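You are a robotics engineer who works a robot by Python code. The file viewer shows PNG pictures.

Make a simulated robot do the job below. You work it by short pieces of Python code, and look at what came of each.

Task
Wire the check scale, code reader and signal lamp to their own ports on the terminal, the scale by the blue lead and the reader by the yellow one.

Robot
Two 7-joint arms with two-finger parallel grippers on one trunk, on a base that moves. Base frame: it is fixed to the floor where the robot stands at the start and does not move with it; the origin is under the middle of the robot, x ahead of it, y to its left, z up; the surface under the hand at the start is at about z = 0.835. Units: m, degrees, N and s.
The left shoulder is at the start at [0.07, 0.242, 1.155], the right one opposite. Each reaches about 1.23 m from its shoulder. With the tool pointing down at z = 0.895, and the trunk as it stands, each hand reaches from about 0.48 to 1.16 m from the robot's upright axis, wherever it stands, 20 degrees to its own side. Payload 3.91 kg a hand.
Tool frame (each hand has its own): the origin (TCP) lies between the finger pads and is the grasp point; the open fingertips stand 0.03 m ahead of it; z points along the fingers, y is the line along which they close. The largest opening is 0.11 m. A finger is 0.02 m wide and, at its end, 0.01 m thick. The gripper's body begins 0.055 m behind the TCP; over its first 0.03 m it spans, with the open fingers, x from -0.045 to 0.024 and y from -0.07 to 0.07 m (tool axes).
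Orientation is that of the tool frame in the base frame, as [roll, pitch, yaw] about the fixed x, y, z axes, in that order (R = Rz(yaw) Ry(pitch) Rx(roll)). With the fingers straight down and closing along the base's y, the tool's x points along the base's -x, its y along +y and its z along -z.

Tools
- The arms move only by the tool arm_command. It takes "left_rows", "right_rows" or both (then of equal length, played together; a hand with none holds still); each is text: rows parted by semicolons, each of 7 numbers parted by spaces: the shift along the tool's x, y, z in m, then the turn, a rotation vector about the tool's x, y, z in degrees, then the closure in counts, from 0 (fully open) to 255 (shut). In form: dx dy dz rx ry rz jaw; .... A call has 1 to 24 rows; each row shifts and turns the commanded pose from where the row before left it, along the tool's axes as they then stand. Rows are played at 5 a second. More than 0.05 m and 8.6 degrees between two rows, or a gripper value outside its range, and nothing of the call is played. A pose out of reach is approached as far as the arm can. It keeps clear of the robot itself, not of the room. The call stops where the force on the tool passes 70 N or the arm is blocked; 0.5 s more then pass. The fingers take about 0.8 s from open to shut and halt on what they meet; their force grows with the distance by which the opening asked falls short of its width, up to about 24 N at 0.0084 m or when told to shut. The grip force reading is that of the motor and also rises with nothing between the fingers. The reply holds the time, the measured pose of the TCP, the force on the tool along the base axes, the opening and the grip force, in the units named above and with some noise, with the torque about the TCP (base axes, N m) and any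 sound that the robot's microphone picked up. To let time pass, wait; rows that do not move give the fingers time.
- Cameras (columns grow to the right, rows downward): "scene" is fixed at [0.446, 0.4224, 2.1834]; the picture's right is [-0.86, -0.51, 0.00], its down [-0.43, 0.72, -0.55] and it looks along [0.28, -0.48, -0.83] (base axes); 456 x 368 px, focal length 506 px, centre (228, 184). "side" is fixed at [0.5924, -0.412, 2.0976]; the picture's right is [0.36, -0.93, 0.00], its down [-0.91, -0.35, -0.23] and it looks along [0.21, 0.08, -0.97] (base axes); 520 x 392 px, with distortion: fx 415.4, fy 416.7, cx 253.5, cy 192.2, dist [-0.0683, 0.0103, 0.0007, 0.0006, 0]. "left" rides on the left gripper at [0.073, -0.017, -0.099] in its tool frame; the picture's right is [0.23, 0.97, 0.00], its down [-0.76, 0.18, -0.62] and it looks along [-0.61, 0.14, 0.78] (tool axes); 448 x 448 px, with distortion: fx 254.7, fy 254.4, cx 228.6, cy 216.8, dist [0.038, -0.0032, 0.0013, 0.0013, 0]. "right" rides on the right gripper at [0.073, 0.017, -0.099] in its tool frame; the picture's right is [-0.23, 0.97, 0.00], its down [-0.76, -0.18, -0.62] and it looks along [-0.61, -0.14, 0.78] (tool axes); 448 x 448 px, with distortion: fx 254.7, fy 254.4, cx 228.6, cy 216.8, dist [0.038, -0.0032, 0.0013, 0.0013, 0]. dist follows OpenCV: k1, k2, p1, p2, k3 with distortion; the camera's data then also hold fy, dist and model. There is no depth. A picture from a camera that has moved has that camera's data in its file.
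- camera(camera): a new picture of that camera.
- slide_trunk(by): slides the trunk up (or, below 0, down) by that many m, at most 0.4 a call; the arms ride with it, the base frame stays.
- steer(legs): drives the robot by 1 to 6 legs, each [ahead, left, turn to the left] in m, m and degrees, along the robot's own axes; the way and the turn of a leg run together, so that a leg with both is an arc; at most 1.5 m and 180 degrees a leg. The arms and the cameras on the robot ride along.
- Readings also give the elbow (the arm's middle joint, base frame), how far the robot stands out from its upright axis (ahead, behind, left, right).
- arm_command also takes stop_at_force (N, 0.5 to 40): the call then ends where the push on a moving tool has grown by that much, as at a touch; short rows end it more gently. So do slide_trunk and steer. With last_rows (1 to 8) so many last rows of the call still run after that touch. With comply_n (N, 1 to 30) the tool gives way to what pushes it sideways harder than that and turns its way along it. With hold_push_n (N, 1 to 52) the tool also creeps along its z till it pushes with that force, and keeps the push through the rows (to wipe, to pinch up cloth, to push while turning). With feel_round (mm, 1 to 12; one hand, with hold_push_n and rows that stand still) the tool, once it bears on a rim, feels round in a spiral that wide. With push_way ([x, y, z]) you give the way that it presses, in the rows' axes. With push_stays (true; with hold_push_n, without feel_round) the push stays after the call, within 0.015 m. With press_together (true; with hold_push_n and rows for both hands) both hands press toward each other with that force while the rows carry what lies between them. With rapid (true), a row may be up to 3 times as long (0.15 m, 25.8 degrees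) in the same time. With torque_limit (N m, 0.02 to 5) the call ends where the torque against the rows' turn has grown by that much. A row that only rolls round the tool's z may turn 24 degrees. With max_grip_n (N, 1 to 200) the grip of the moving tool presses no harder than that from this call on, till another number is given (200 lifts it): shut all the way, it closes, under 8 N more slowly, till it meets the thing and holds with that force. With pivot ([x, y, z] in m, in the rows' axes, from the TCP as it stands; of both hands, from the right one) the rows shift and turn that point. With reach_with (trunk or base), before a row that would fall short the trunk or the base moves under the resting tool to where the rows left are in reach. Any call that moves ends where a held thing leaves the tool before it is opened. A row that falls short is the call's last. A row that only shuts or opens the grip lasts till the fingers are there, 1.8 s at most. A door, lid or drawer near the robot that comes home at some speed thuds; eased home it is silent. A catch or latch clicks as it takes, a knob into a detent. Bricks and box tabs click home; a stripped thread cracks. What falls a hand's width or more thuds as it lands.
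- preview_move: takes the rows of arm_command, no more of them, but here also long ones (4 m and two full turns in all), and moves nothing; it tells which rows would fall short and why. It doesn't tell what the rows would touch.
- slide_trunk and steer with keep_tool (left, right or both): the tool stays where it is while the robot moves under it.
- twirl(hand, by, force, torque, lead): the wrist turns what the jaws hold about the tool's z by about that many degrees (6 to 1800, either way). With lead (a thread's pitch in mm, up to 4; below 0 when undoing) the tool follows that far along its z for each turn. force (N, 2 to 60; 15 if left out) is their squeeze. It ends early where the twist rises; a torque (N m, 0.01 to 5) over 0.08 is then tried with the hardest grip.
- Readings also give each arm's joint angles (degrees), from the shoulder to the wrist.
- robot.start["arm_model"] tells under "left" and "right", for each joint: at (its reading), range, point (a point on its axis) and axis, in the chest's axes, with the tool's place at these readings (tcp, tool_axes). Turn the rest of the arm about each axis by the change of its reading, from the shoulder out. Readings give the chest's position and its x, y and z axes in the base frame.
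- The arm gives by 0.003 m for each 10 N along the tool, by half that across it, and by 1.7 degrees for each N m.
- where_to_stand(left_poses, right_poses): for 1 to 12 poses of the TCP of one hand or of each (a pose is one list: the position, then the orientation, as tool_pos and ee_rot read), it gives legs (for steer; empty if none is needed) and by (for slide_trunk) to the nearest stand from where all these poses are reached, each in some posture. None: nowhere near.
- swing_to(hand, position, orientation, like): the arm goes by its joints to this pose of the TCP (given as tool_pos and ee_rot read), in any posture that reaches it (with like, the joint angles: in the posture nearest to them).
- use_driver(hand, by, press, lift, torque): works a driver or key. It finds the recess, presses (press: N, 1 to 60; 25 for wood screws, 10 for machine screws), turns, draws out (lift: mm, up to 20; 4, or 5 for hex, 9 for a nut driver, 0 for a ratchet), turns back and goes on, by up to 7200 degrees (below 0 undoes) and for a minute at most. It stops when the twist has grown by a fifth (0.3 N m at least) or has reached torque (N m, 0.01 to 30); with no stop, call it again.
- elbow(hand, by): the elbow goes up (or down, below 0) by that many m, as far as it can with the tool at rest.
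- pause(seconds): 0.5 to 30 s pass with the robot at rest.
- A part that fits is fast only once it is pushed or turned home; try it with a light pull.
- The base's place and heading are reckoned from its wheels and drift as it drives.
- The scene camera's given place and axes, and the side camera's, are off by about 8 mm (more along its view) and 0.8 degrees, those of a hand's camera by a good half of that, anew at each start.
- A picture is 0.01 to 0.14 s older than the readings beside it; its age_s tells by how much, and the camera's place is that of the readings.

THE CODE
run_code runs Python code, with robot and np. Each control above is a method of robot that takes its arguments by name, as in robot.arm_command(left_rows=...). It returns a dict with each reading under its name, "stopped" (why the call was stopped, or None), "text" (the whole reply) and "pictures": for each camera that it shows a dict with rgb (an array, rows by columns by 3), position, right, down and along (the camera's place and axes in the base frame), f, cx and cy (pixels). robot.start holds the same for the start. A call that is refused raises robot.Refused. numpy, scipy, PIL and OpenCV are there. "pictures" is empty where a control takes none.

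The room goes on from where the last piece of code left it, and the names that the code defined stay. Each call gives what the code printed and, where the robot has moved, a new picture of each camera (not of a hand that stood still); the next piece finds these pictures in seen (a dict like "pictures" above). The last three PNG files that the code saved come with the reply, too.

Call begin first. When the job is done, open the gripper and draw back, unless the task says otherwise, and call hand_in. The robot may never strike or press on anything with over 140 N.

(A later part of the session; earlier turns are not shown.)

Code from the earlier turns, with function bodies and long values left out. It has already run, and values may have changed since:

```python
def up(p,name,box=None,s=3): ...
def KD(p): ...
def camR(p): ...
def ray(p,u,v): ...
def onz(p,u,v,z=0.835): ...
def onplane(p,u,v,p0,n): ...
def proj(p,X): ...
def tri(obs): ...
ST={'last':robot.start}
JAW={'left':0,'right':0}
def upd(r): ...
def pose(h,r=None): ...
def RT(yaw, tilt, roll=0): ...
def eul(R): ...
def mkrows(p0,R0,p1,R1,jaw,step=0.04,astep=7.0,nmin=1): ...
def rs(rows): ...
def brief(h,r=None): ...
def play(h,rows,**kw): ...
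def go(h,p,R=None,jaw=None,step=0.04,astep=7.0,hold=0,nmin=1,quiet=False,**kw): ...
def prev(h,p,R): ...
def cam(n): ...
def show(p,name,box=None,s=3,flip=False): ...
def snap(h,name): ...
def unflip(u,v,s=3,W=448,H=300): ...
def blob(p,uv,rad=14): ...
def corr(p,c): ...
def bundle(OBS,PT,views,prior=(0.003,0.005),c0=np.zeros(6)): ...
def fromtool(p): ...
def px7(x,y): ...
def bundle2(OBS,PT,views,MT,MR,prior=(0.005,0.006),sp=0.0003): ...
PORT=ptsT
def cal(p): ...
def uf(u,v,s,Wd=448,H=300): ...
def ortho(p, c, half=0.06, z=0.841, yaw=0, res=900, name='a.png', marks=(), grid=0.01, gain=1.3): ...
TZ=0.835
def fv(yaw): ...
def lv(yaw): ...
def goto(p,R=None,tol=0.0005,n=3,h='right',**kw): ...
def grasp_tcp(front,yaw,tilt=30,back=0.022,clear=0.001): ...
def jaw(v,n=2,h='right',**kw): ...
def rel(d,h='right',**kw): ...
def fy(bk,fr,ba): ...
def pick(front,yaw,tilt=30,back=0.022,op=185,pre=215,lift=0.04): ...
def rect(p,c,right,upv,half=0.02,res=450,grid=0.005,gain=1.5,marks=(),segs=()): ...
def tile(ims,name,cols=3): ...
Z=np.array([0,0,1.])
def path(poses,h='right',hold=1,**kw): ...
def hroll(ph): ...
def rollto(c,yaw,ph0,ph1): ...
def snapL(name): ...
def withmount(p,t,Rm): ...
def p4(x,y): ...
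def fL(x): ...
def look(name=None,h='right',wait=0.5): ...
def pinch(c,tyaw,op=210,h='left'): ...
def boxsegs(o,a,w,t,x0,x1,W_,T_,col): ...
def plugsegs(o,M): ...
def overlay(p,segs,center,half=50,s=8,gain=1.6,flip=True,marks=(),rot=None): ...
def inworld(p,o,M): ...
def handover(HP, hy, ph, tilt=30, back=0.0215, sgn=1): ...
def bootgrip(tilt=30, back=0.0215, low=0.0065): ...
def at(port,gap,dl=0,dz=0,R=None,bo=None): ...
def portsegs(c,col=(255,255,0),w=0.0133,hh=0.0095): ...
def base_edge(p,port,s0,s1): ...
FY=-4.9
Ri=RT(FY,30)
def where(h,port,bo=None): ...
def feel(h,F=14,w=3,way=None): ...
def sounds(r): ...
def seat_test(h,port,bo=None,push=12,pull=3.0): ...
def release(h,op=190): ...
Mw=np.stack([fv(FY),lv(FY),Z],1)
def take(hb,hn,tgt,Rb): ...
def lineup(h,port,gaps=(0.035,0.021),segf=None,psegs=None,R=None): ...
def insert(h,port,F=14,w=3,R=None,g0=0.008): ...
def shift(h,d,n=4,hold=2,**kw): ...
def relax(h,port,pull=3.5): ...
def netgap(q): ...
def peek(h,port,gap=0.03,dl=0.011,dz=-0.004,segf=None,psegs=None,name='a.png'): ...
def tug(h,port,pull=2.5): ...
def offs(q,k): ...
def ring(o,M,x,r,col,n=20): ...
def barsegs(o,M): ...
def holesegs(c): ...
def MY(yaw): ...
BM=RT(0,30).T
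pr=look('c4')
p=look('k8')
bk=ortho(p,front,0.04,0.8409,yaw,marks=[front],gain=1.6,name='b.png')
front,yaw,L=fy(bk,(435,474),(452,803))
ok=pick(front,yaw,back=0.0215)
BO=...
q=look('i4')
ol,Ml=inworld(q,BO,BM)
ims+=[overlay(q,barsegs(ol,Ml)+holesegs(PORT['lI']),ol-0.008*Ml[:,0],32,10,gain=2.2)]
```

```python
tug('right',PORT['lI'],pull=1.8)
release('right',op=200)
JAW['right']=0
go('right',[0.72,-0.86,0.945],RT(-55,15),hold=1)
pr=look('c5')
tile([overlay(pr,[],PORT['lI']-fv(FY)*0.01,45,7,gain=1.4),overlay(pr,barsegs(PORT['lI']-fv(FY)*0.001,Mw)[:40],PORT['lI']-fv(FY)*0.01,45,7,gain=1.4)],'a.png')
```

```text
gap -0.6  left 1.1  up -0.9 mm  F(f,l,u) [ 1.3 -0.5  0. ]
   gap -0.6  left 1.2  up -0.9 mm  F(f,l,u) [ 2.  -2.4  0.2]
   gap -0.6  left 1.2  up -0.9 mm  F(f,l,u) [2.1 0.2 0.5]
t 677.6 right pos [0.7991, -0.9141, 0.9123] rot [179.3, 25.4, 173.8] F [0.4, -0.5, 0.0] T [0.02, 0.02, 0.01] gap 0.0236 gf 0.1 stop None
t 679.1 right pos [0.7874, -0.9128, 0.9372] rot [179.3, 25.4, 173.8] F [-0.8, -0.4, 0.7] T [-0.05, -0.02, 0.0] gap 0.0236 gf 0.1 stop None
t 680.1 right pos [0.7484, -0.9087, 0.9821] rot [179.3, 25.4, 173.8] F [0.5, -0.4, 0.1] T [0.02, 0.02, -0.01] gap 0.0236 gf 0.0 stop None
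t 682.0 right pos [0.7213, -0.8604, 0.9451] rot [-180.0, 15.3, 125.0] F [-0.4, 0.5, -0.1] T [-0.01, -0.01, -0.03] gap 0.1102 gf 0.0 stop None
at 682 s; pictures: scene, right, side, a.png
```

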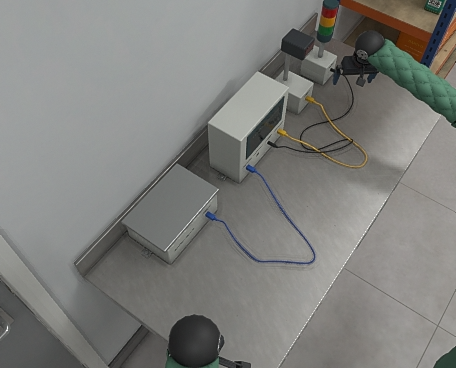

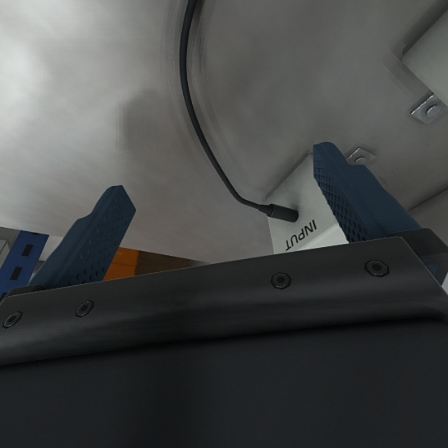

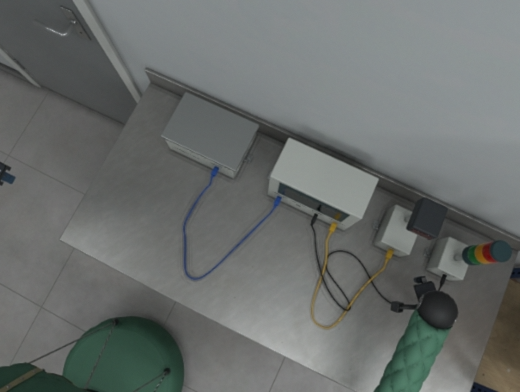

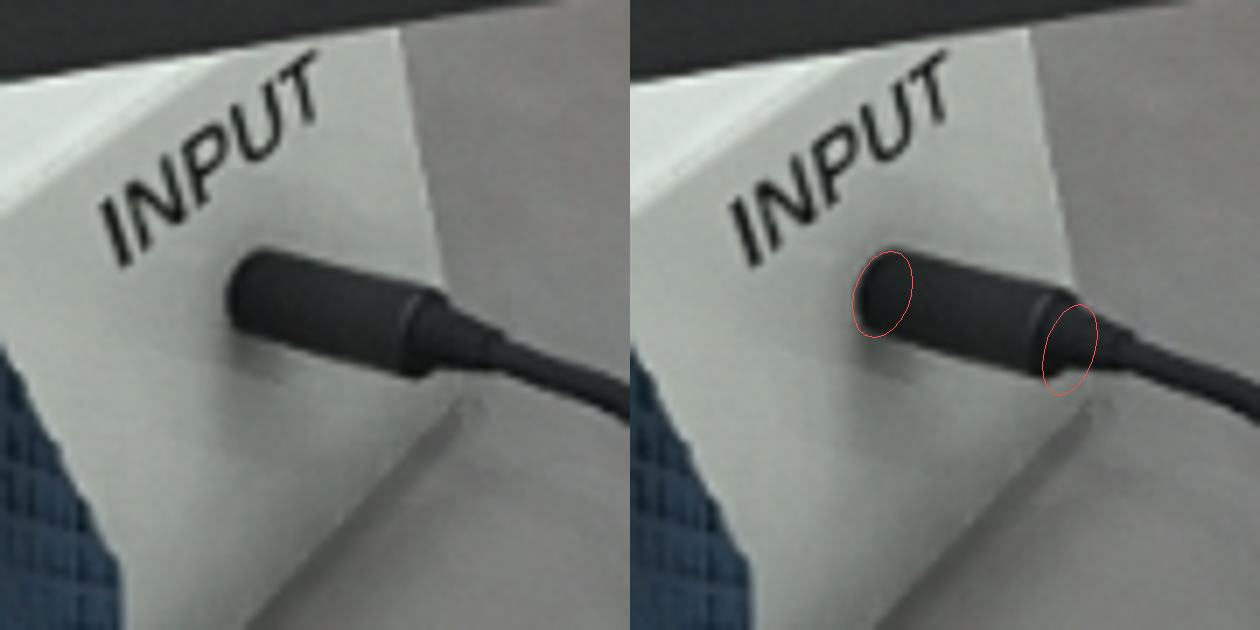

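```python
go('right',[0.68,-0.78,1.03],RT(-10,15))
go('right',[0.745,-0.56,0.975],RT(55,8),hold=1)
pr=look('c6'); show(pr,'a.png',(0,40,400,290),3.2,True)
go('right',[0.68,-0.50,0.99],RT(-5,30),hold=1)
pr=look('c7'); show(pr,'b.png',(0,40,448,290),3,True)
```

```text
t 685.0 right pos [0.6821, -0.7804, 1.0303] rot [180.0, 14.7, 169.8] F [-0.3, 0.5, -1.0] T [-0.03, -0.01, 0.01] gap 0.1102 gf 0.1 stop None
t 688.2 right pos [0.7412, -0.5608, 0.9762] rot [179.8, 8.1, -124.9] F [0.7, 0.2, -0.3] T [0.0, -0.02, 0.0] gap 0.1102 gf 0.1 stop None
t 691.2 right pos [0.6818, -0.4987, 0.989] rot [-180.0, 30.0, 175.2] F [-0.1, -0.6, -0.6] T [-0.03, -0.01, 0.0] gap 0.1102 gf 0.1 stop None
at 692 s; pictures: scene, right, side, a.png, b.png
```

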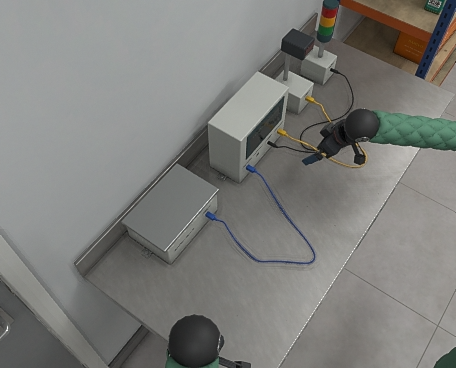

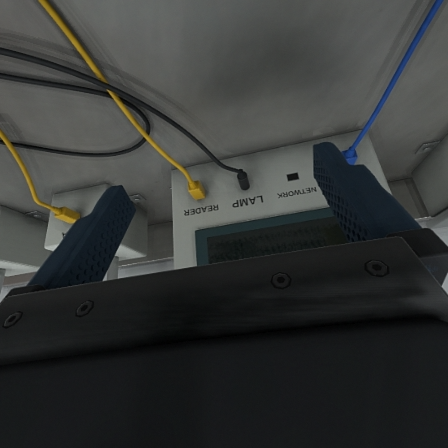

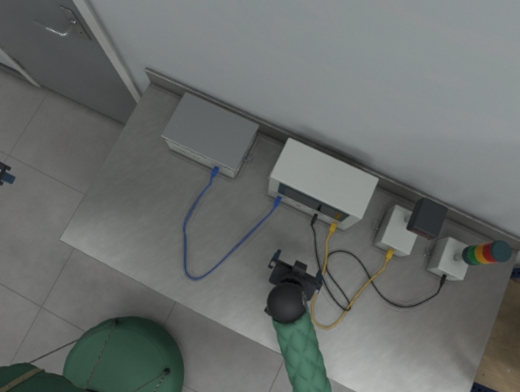

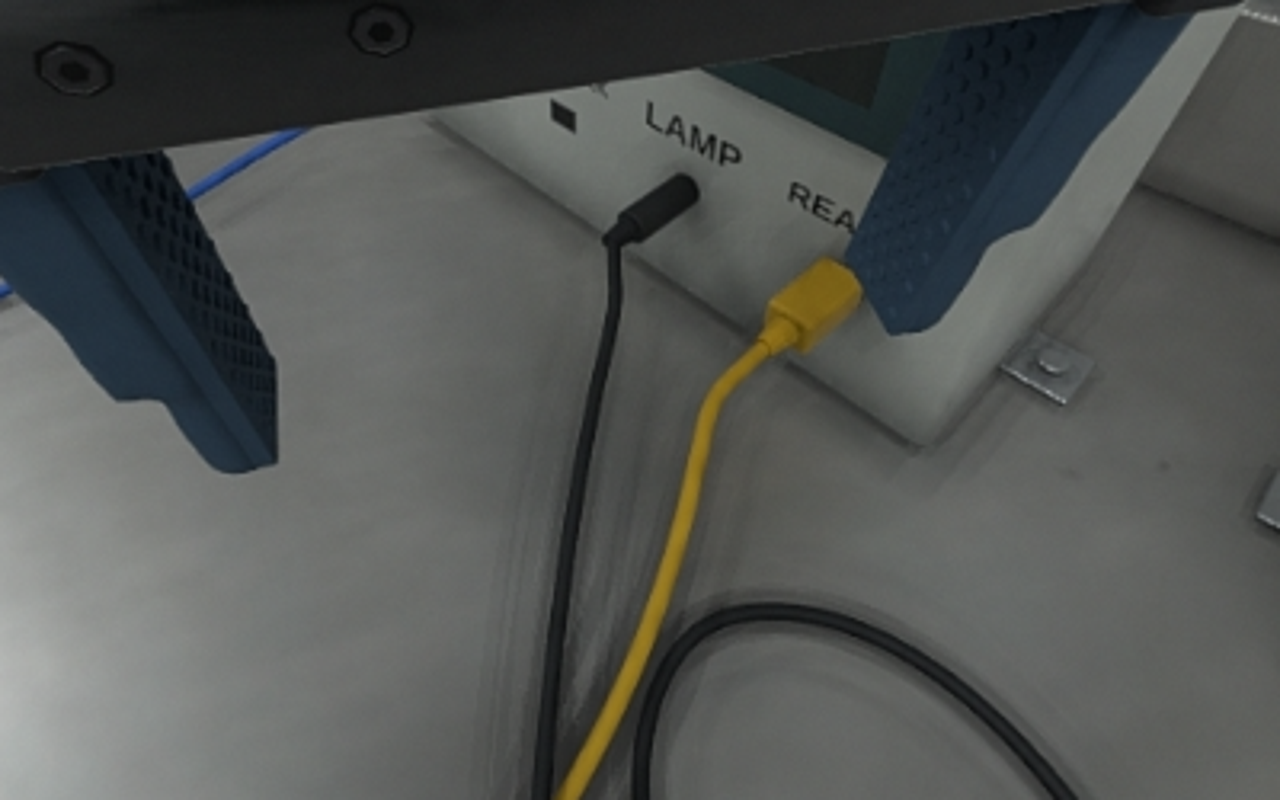

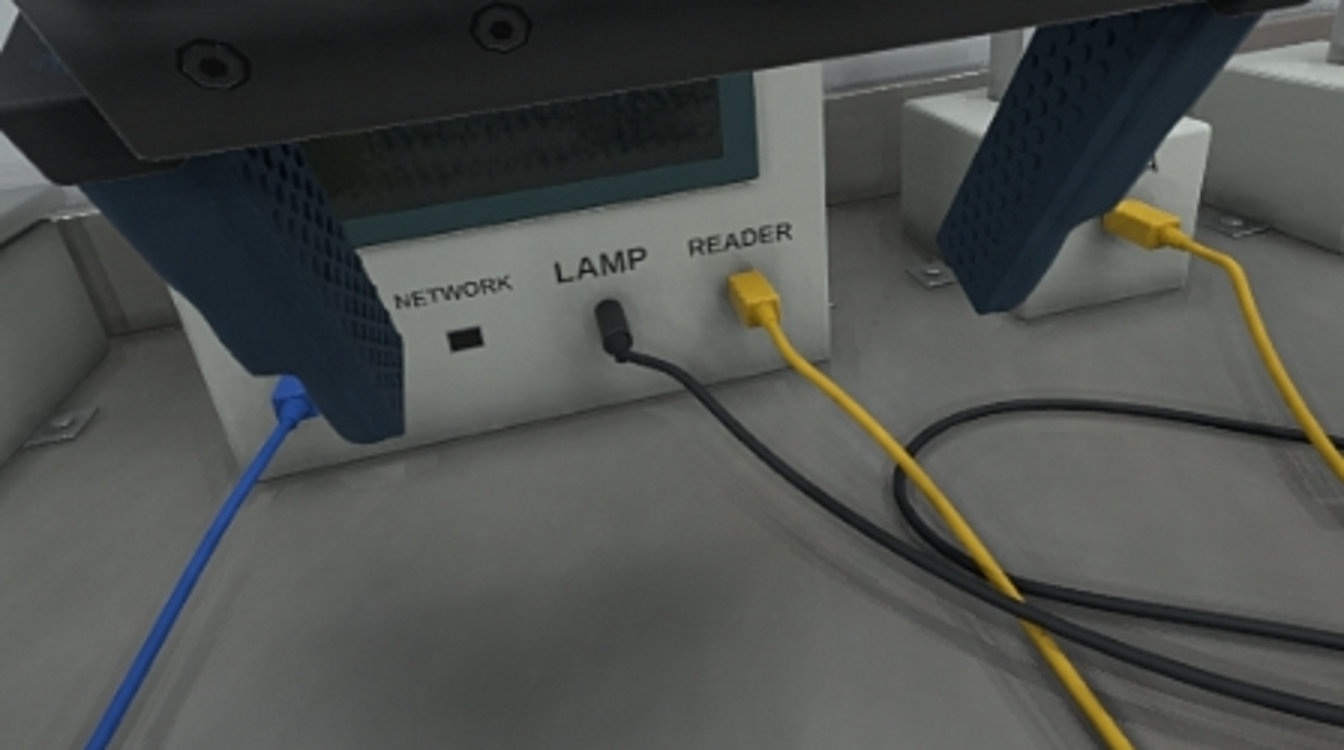

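```python
go('right',[0.77,-0.43,0.95],RT(35,18),hold=1); pa=look('c8')
go('right',[0.785,-0.225,0.95],RT(35,18),hold=1); pb=look('c9')
tile([overlay(q,plugsegs(PORT[k]-fv(FY)*0.001,Mw)[:12],PORT[k]-fv(FY)*0.01,45,7,gain=1.4) for q,k in((pa,'tS'),(pb,'sD'))],'a.png')
go('right',[0.66,-0.35,1.10],RT(0,10))
go('right',[0.55,-0.55,1.22],RT(0,0),hold=1)
JAW['left']=0
go('left',[0.55,0.38,1.22],RT(0,0),hold=4)
r=upd(robot.pause(seconds=3)); brief('left'); brief('right'); print(sounds(r))
show(cam('scene'),'b.png',(60,0,456,330),3)
```

```text
t 693.7 right pos [0.7703, -0.4289, 0.9485] rot [179.9, 18.3, -145.1] F [0.5, 0.6, -1.3] T [0.05, 0.01, 0.0] gap 0.1102 gf 0.1 stop None
t 696.0 right pos [0.7831, -0.2441, 0.9495] rot [-179.7, 17.9, -144.7] F [-0.2, 0.2, -0.1] T [0.0, 0.01, 0.01] gap 0.1102 gf 0.1 stop stopped in row 7 (right hand): the arm was blocked; the commanded pose is now the measured one
t 698.8 right pos [0.6609, -0.3537, 1.1011] rot [-180.0, 9.9, 180.0] F [-0.3, 0.2, 0.7] T [-0.01, -0.01, 0.0] gap 0.1102 gf 0.0 stop None
t 701.9 right pos [0.5474, -0.5472, 1.2207] rot [179.9, -0.2, -179.7] F [1.0, -0.9, 0.4] T [-0.01, -0.02, -0.02] gap 0.1102 gf 0.0 stop None
t 704.5 left pos [0.55, 0.3783, 1.2182] rot [-179.9, 0.1, -179.7] F [0.1, 0.2, -0.3] T [-0.01, -0.01, 0.01] gap 0.1101 gf 0.3 stop None
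t 707.5 left pos [0.5501, 0.3782, 1.2182] rot [-180.0, 0.1, -179.7] F [0.2, 0.0, 0.5] T [0.01, -0.01, -0.02] gap 0.1101 gf 0.0 stop None
t 707.5 right pos [0.5472, -0.547, 1.2209] rot [179.9, -0.2, -179.7] F [0.2, -1.1, -0.2] T [-0.01, 0.01, -0.01] gap 0.1102 gf 0.0 stop None
[]
at 707 s; pictures: scene, right, left, side, a.png, b.png
```

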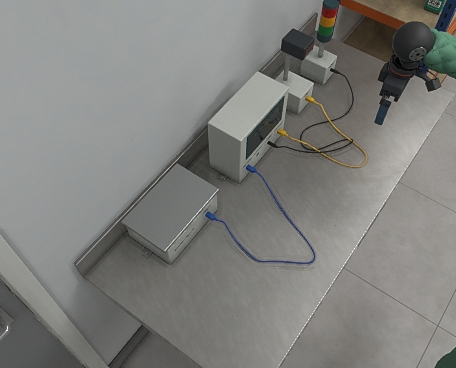

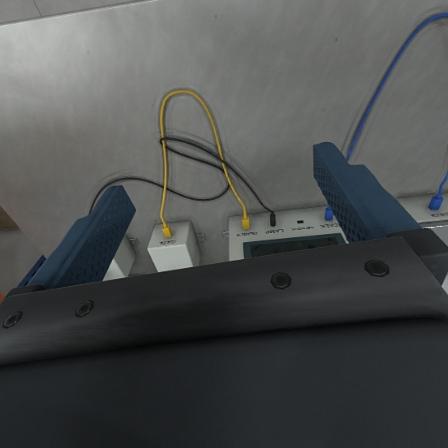

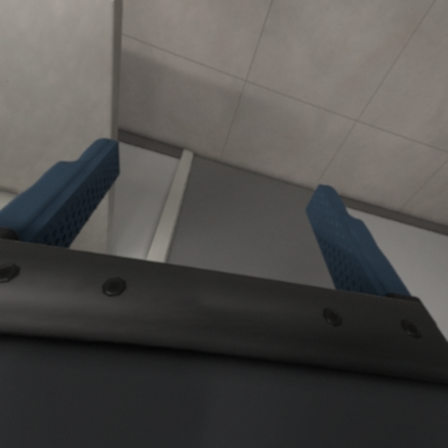

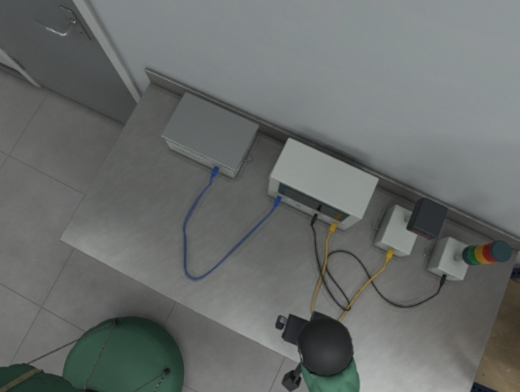

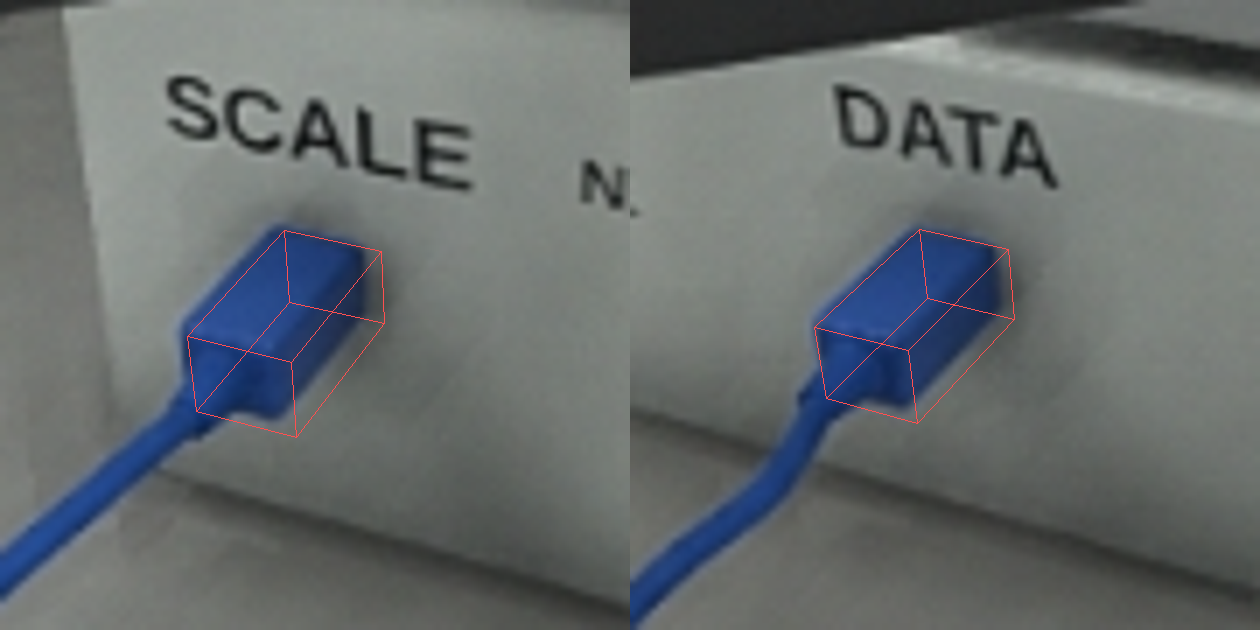

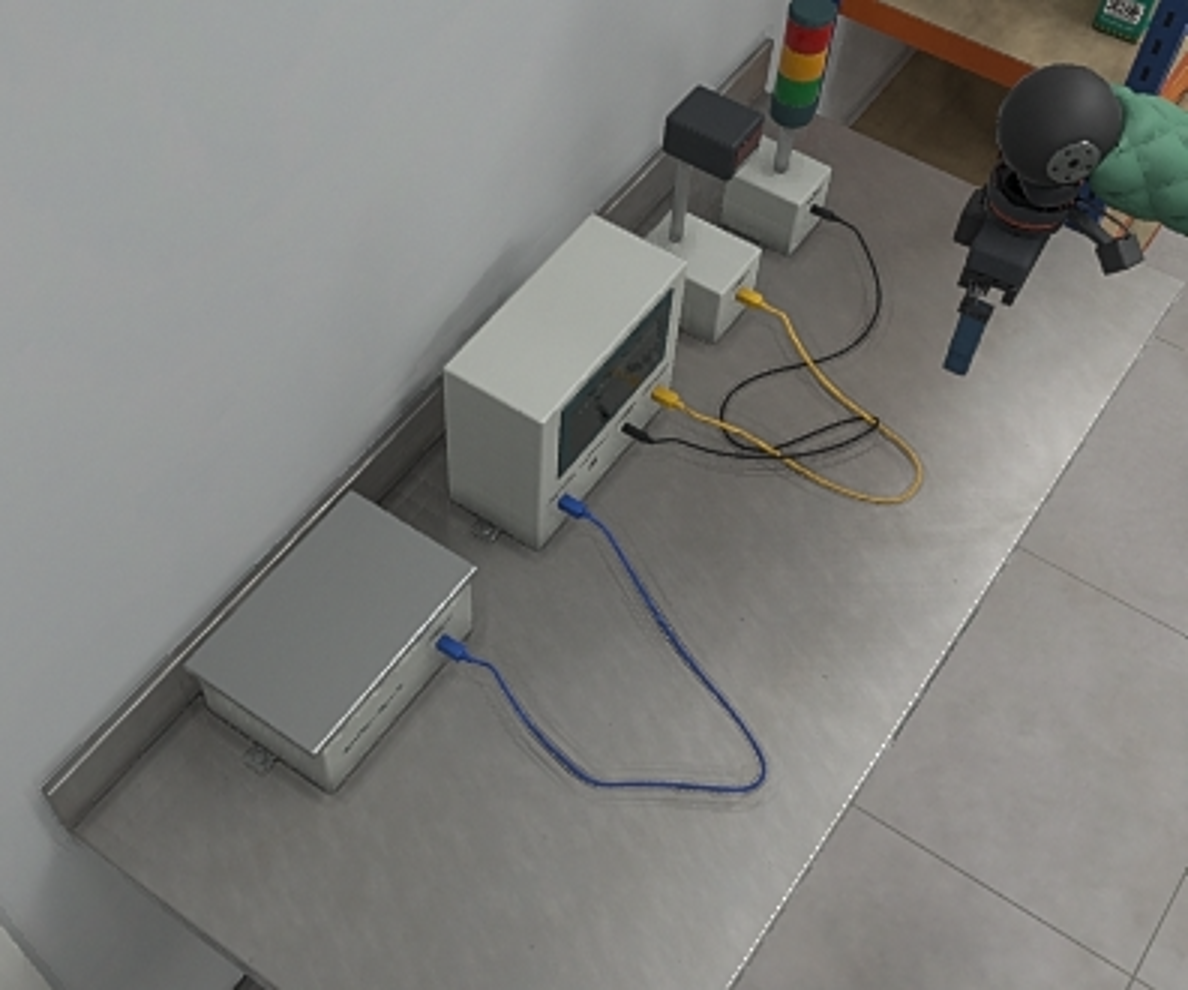

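Request:
hand_in()

```text
Handed in.
```

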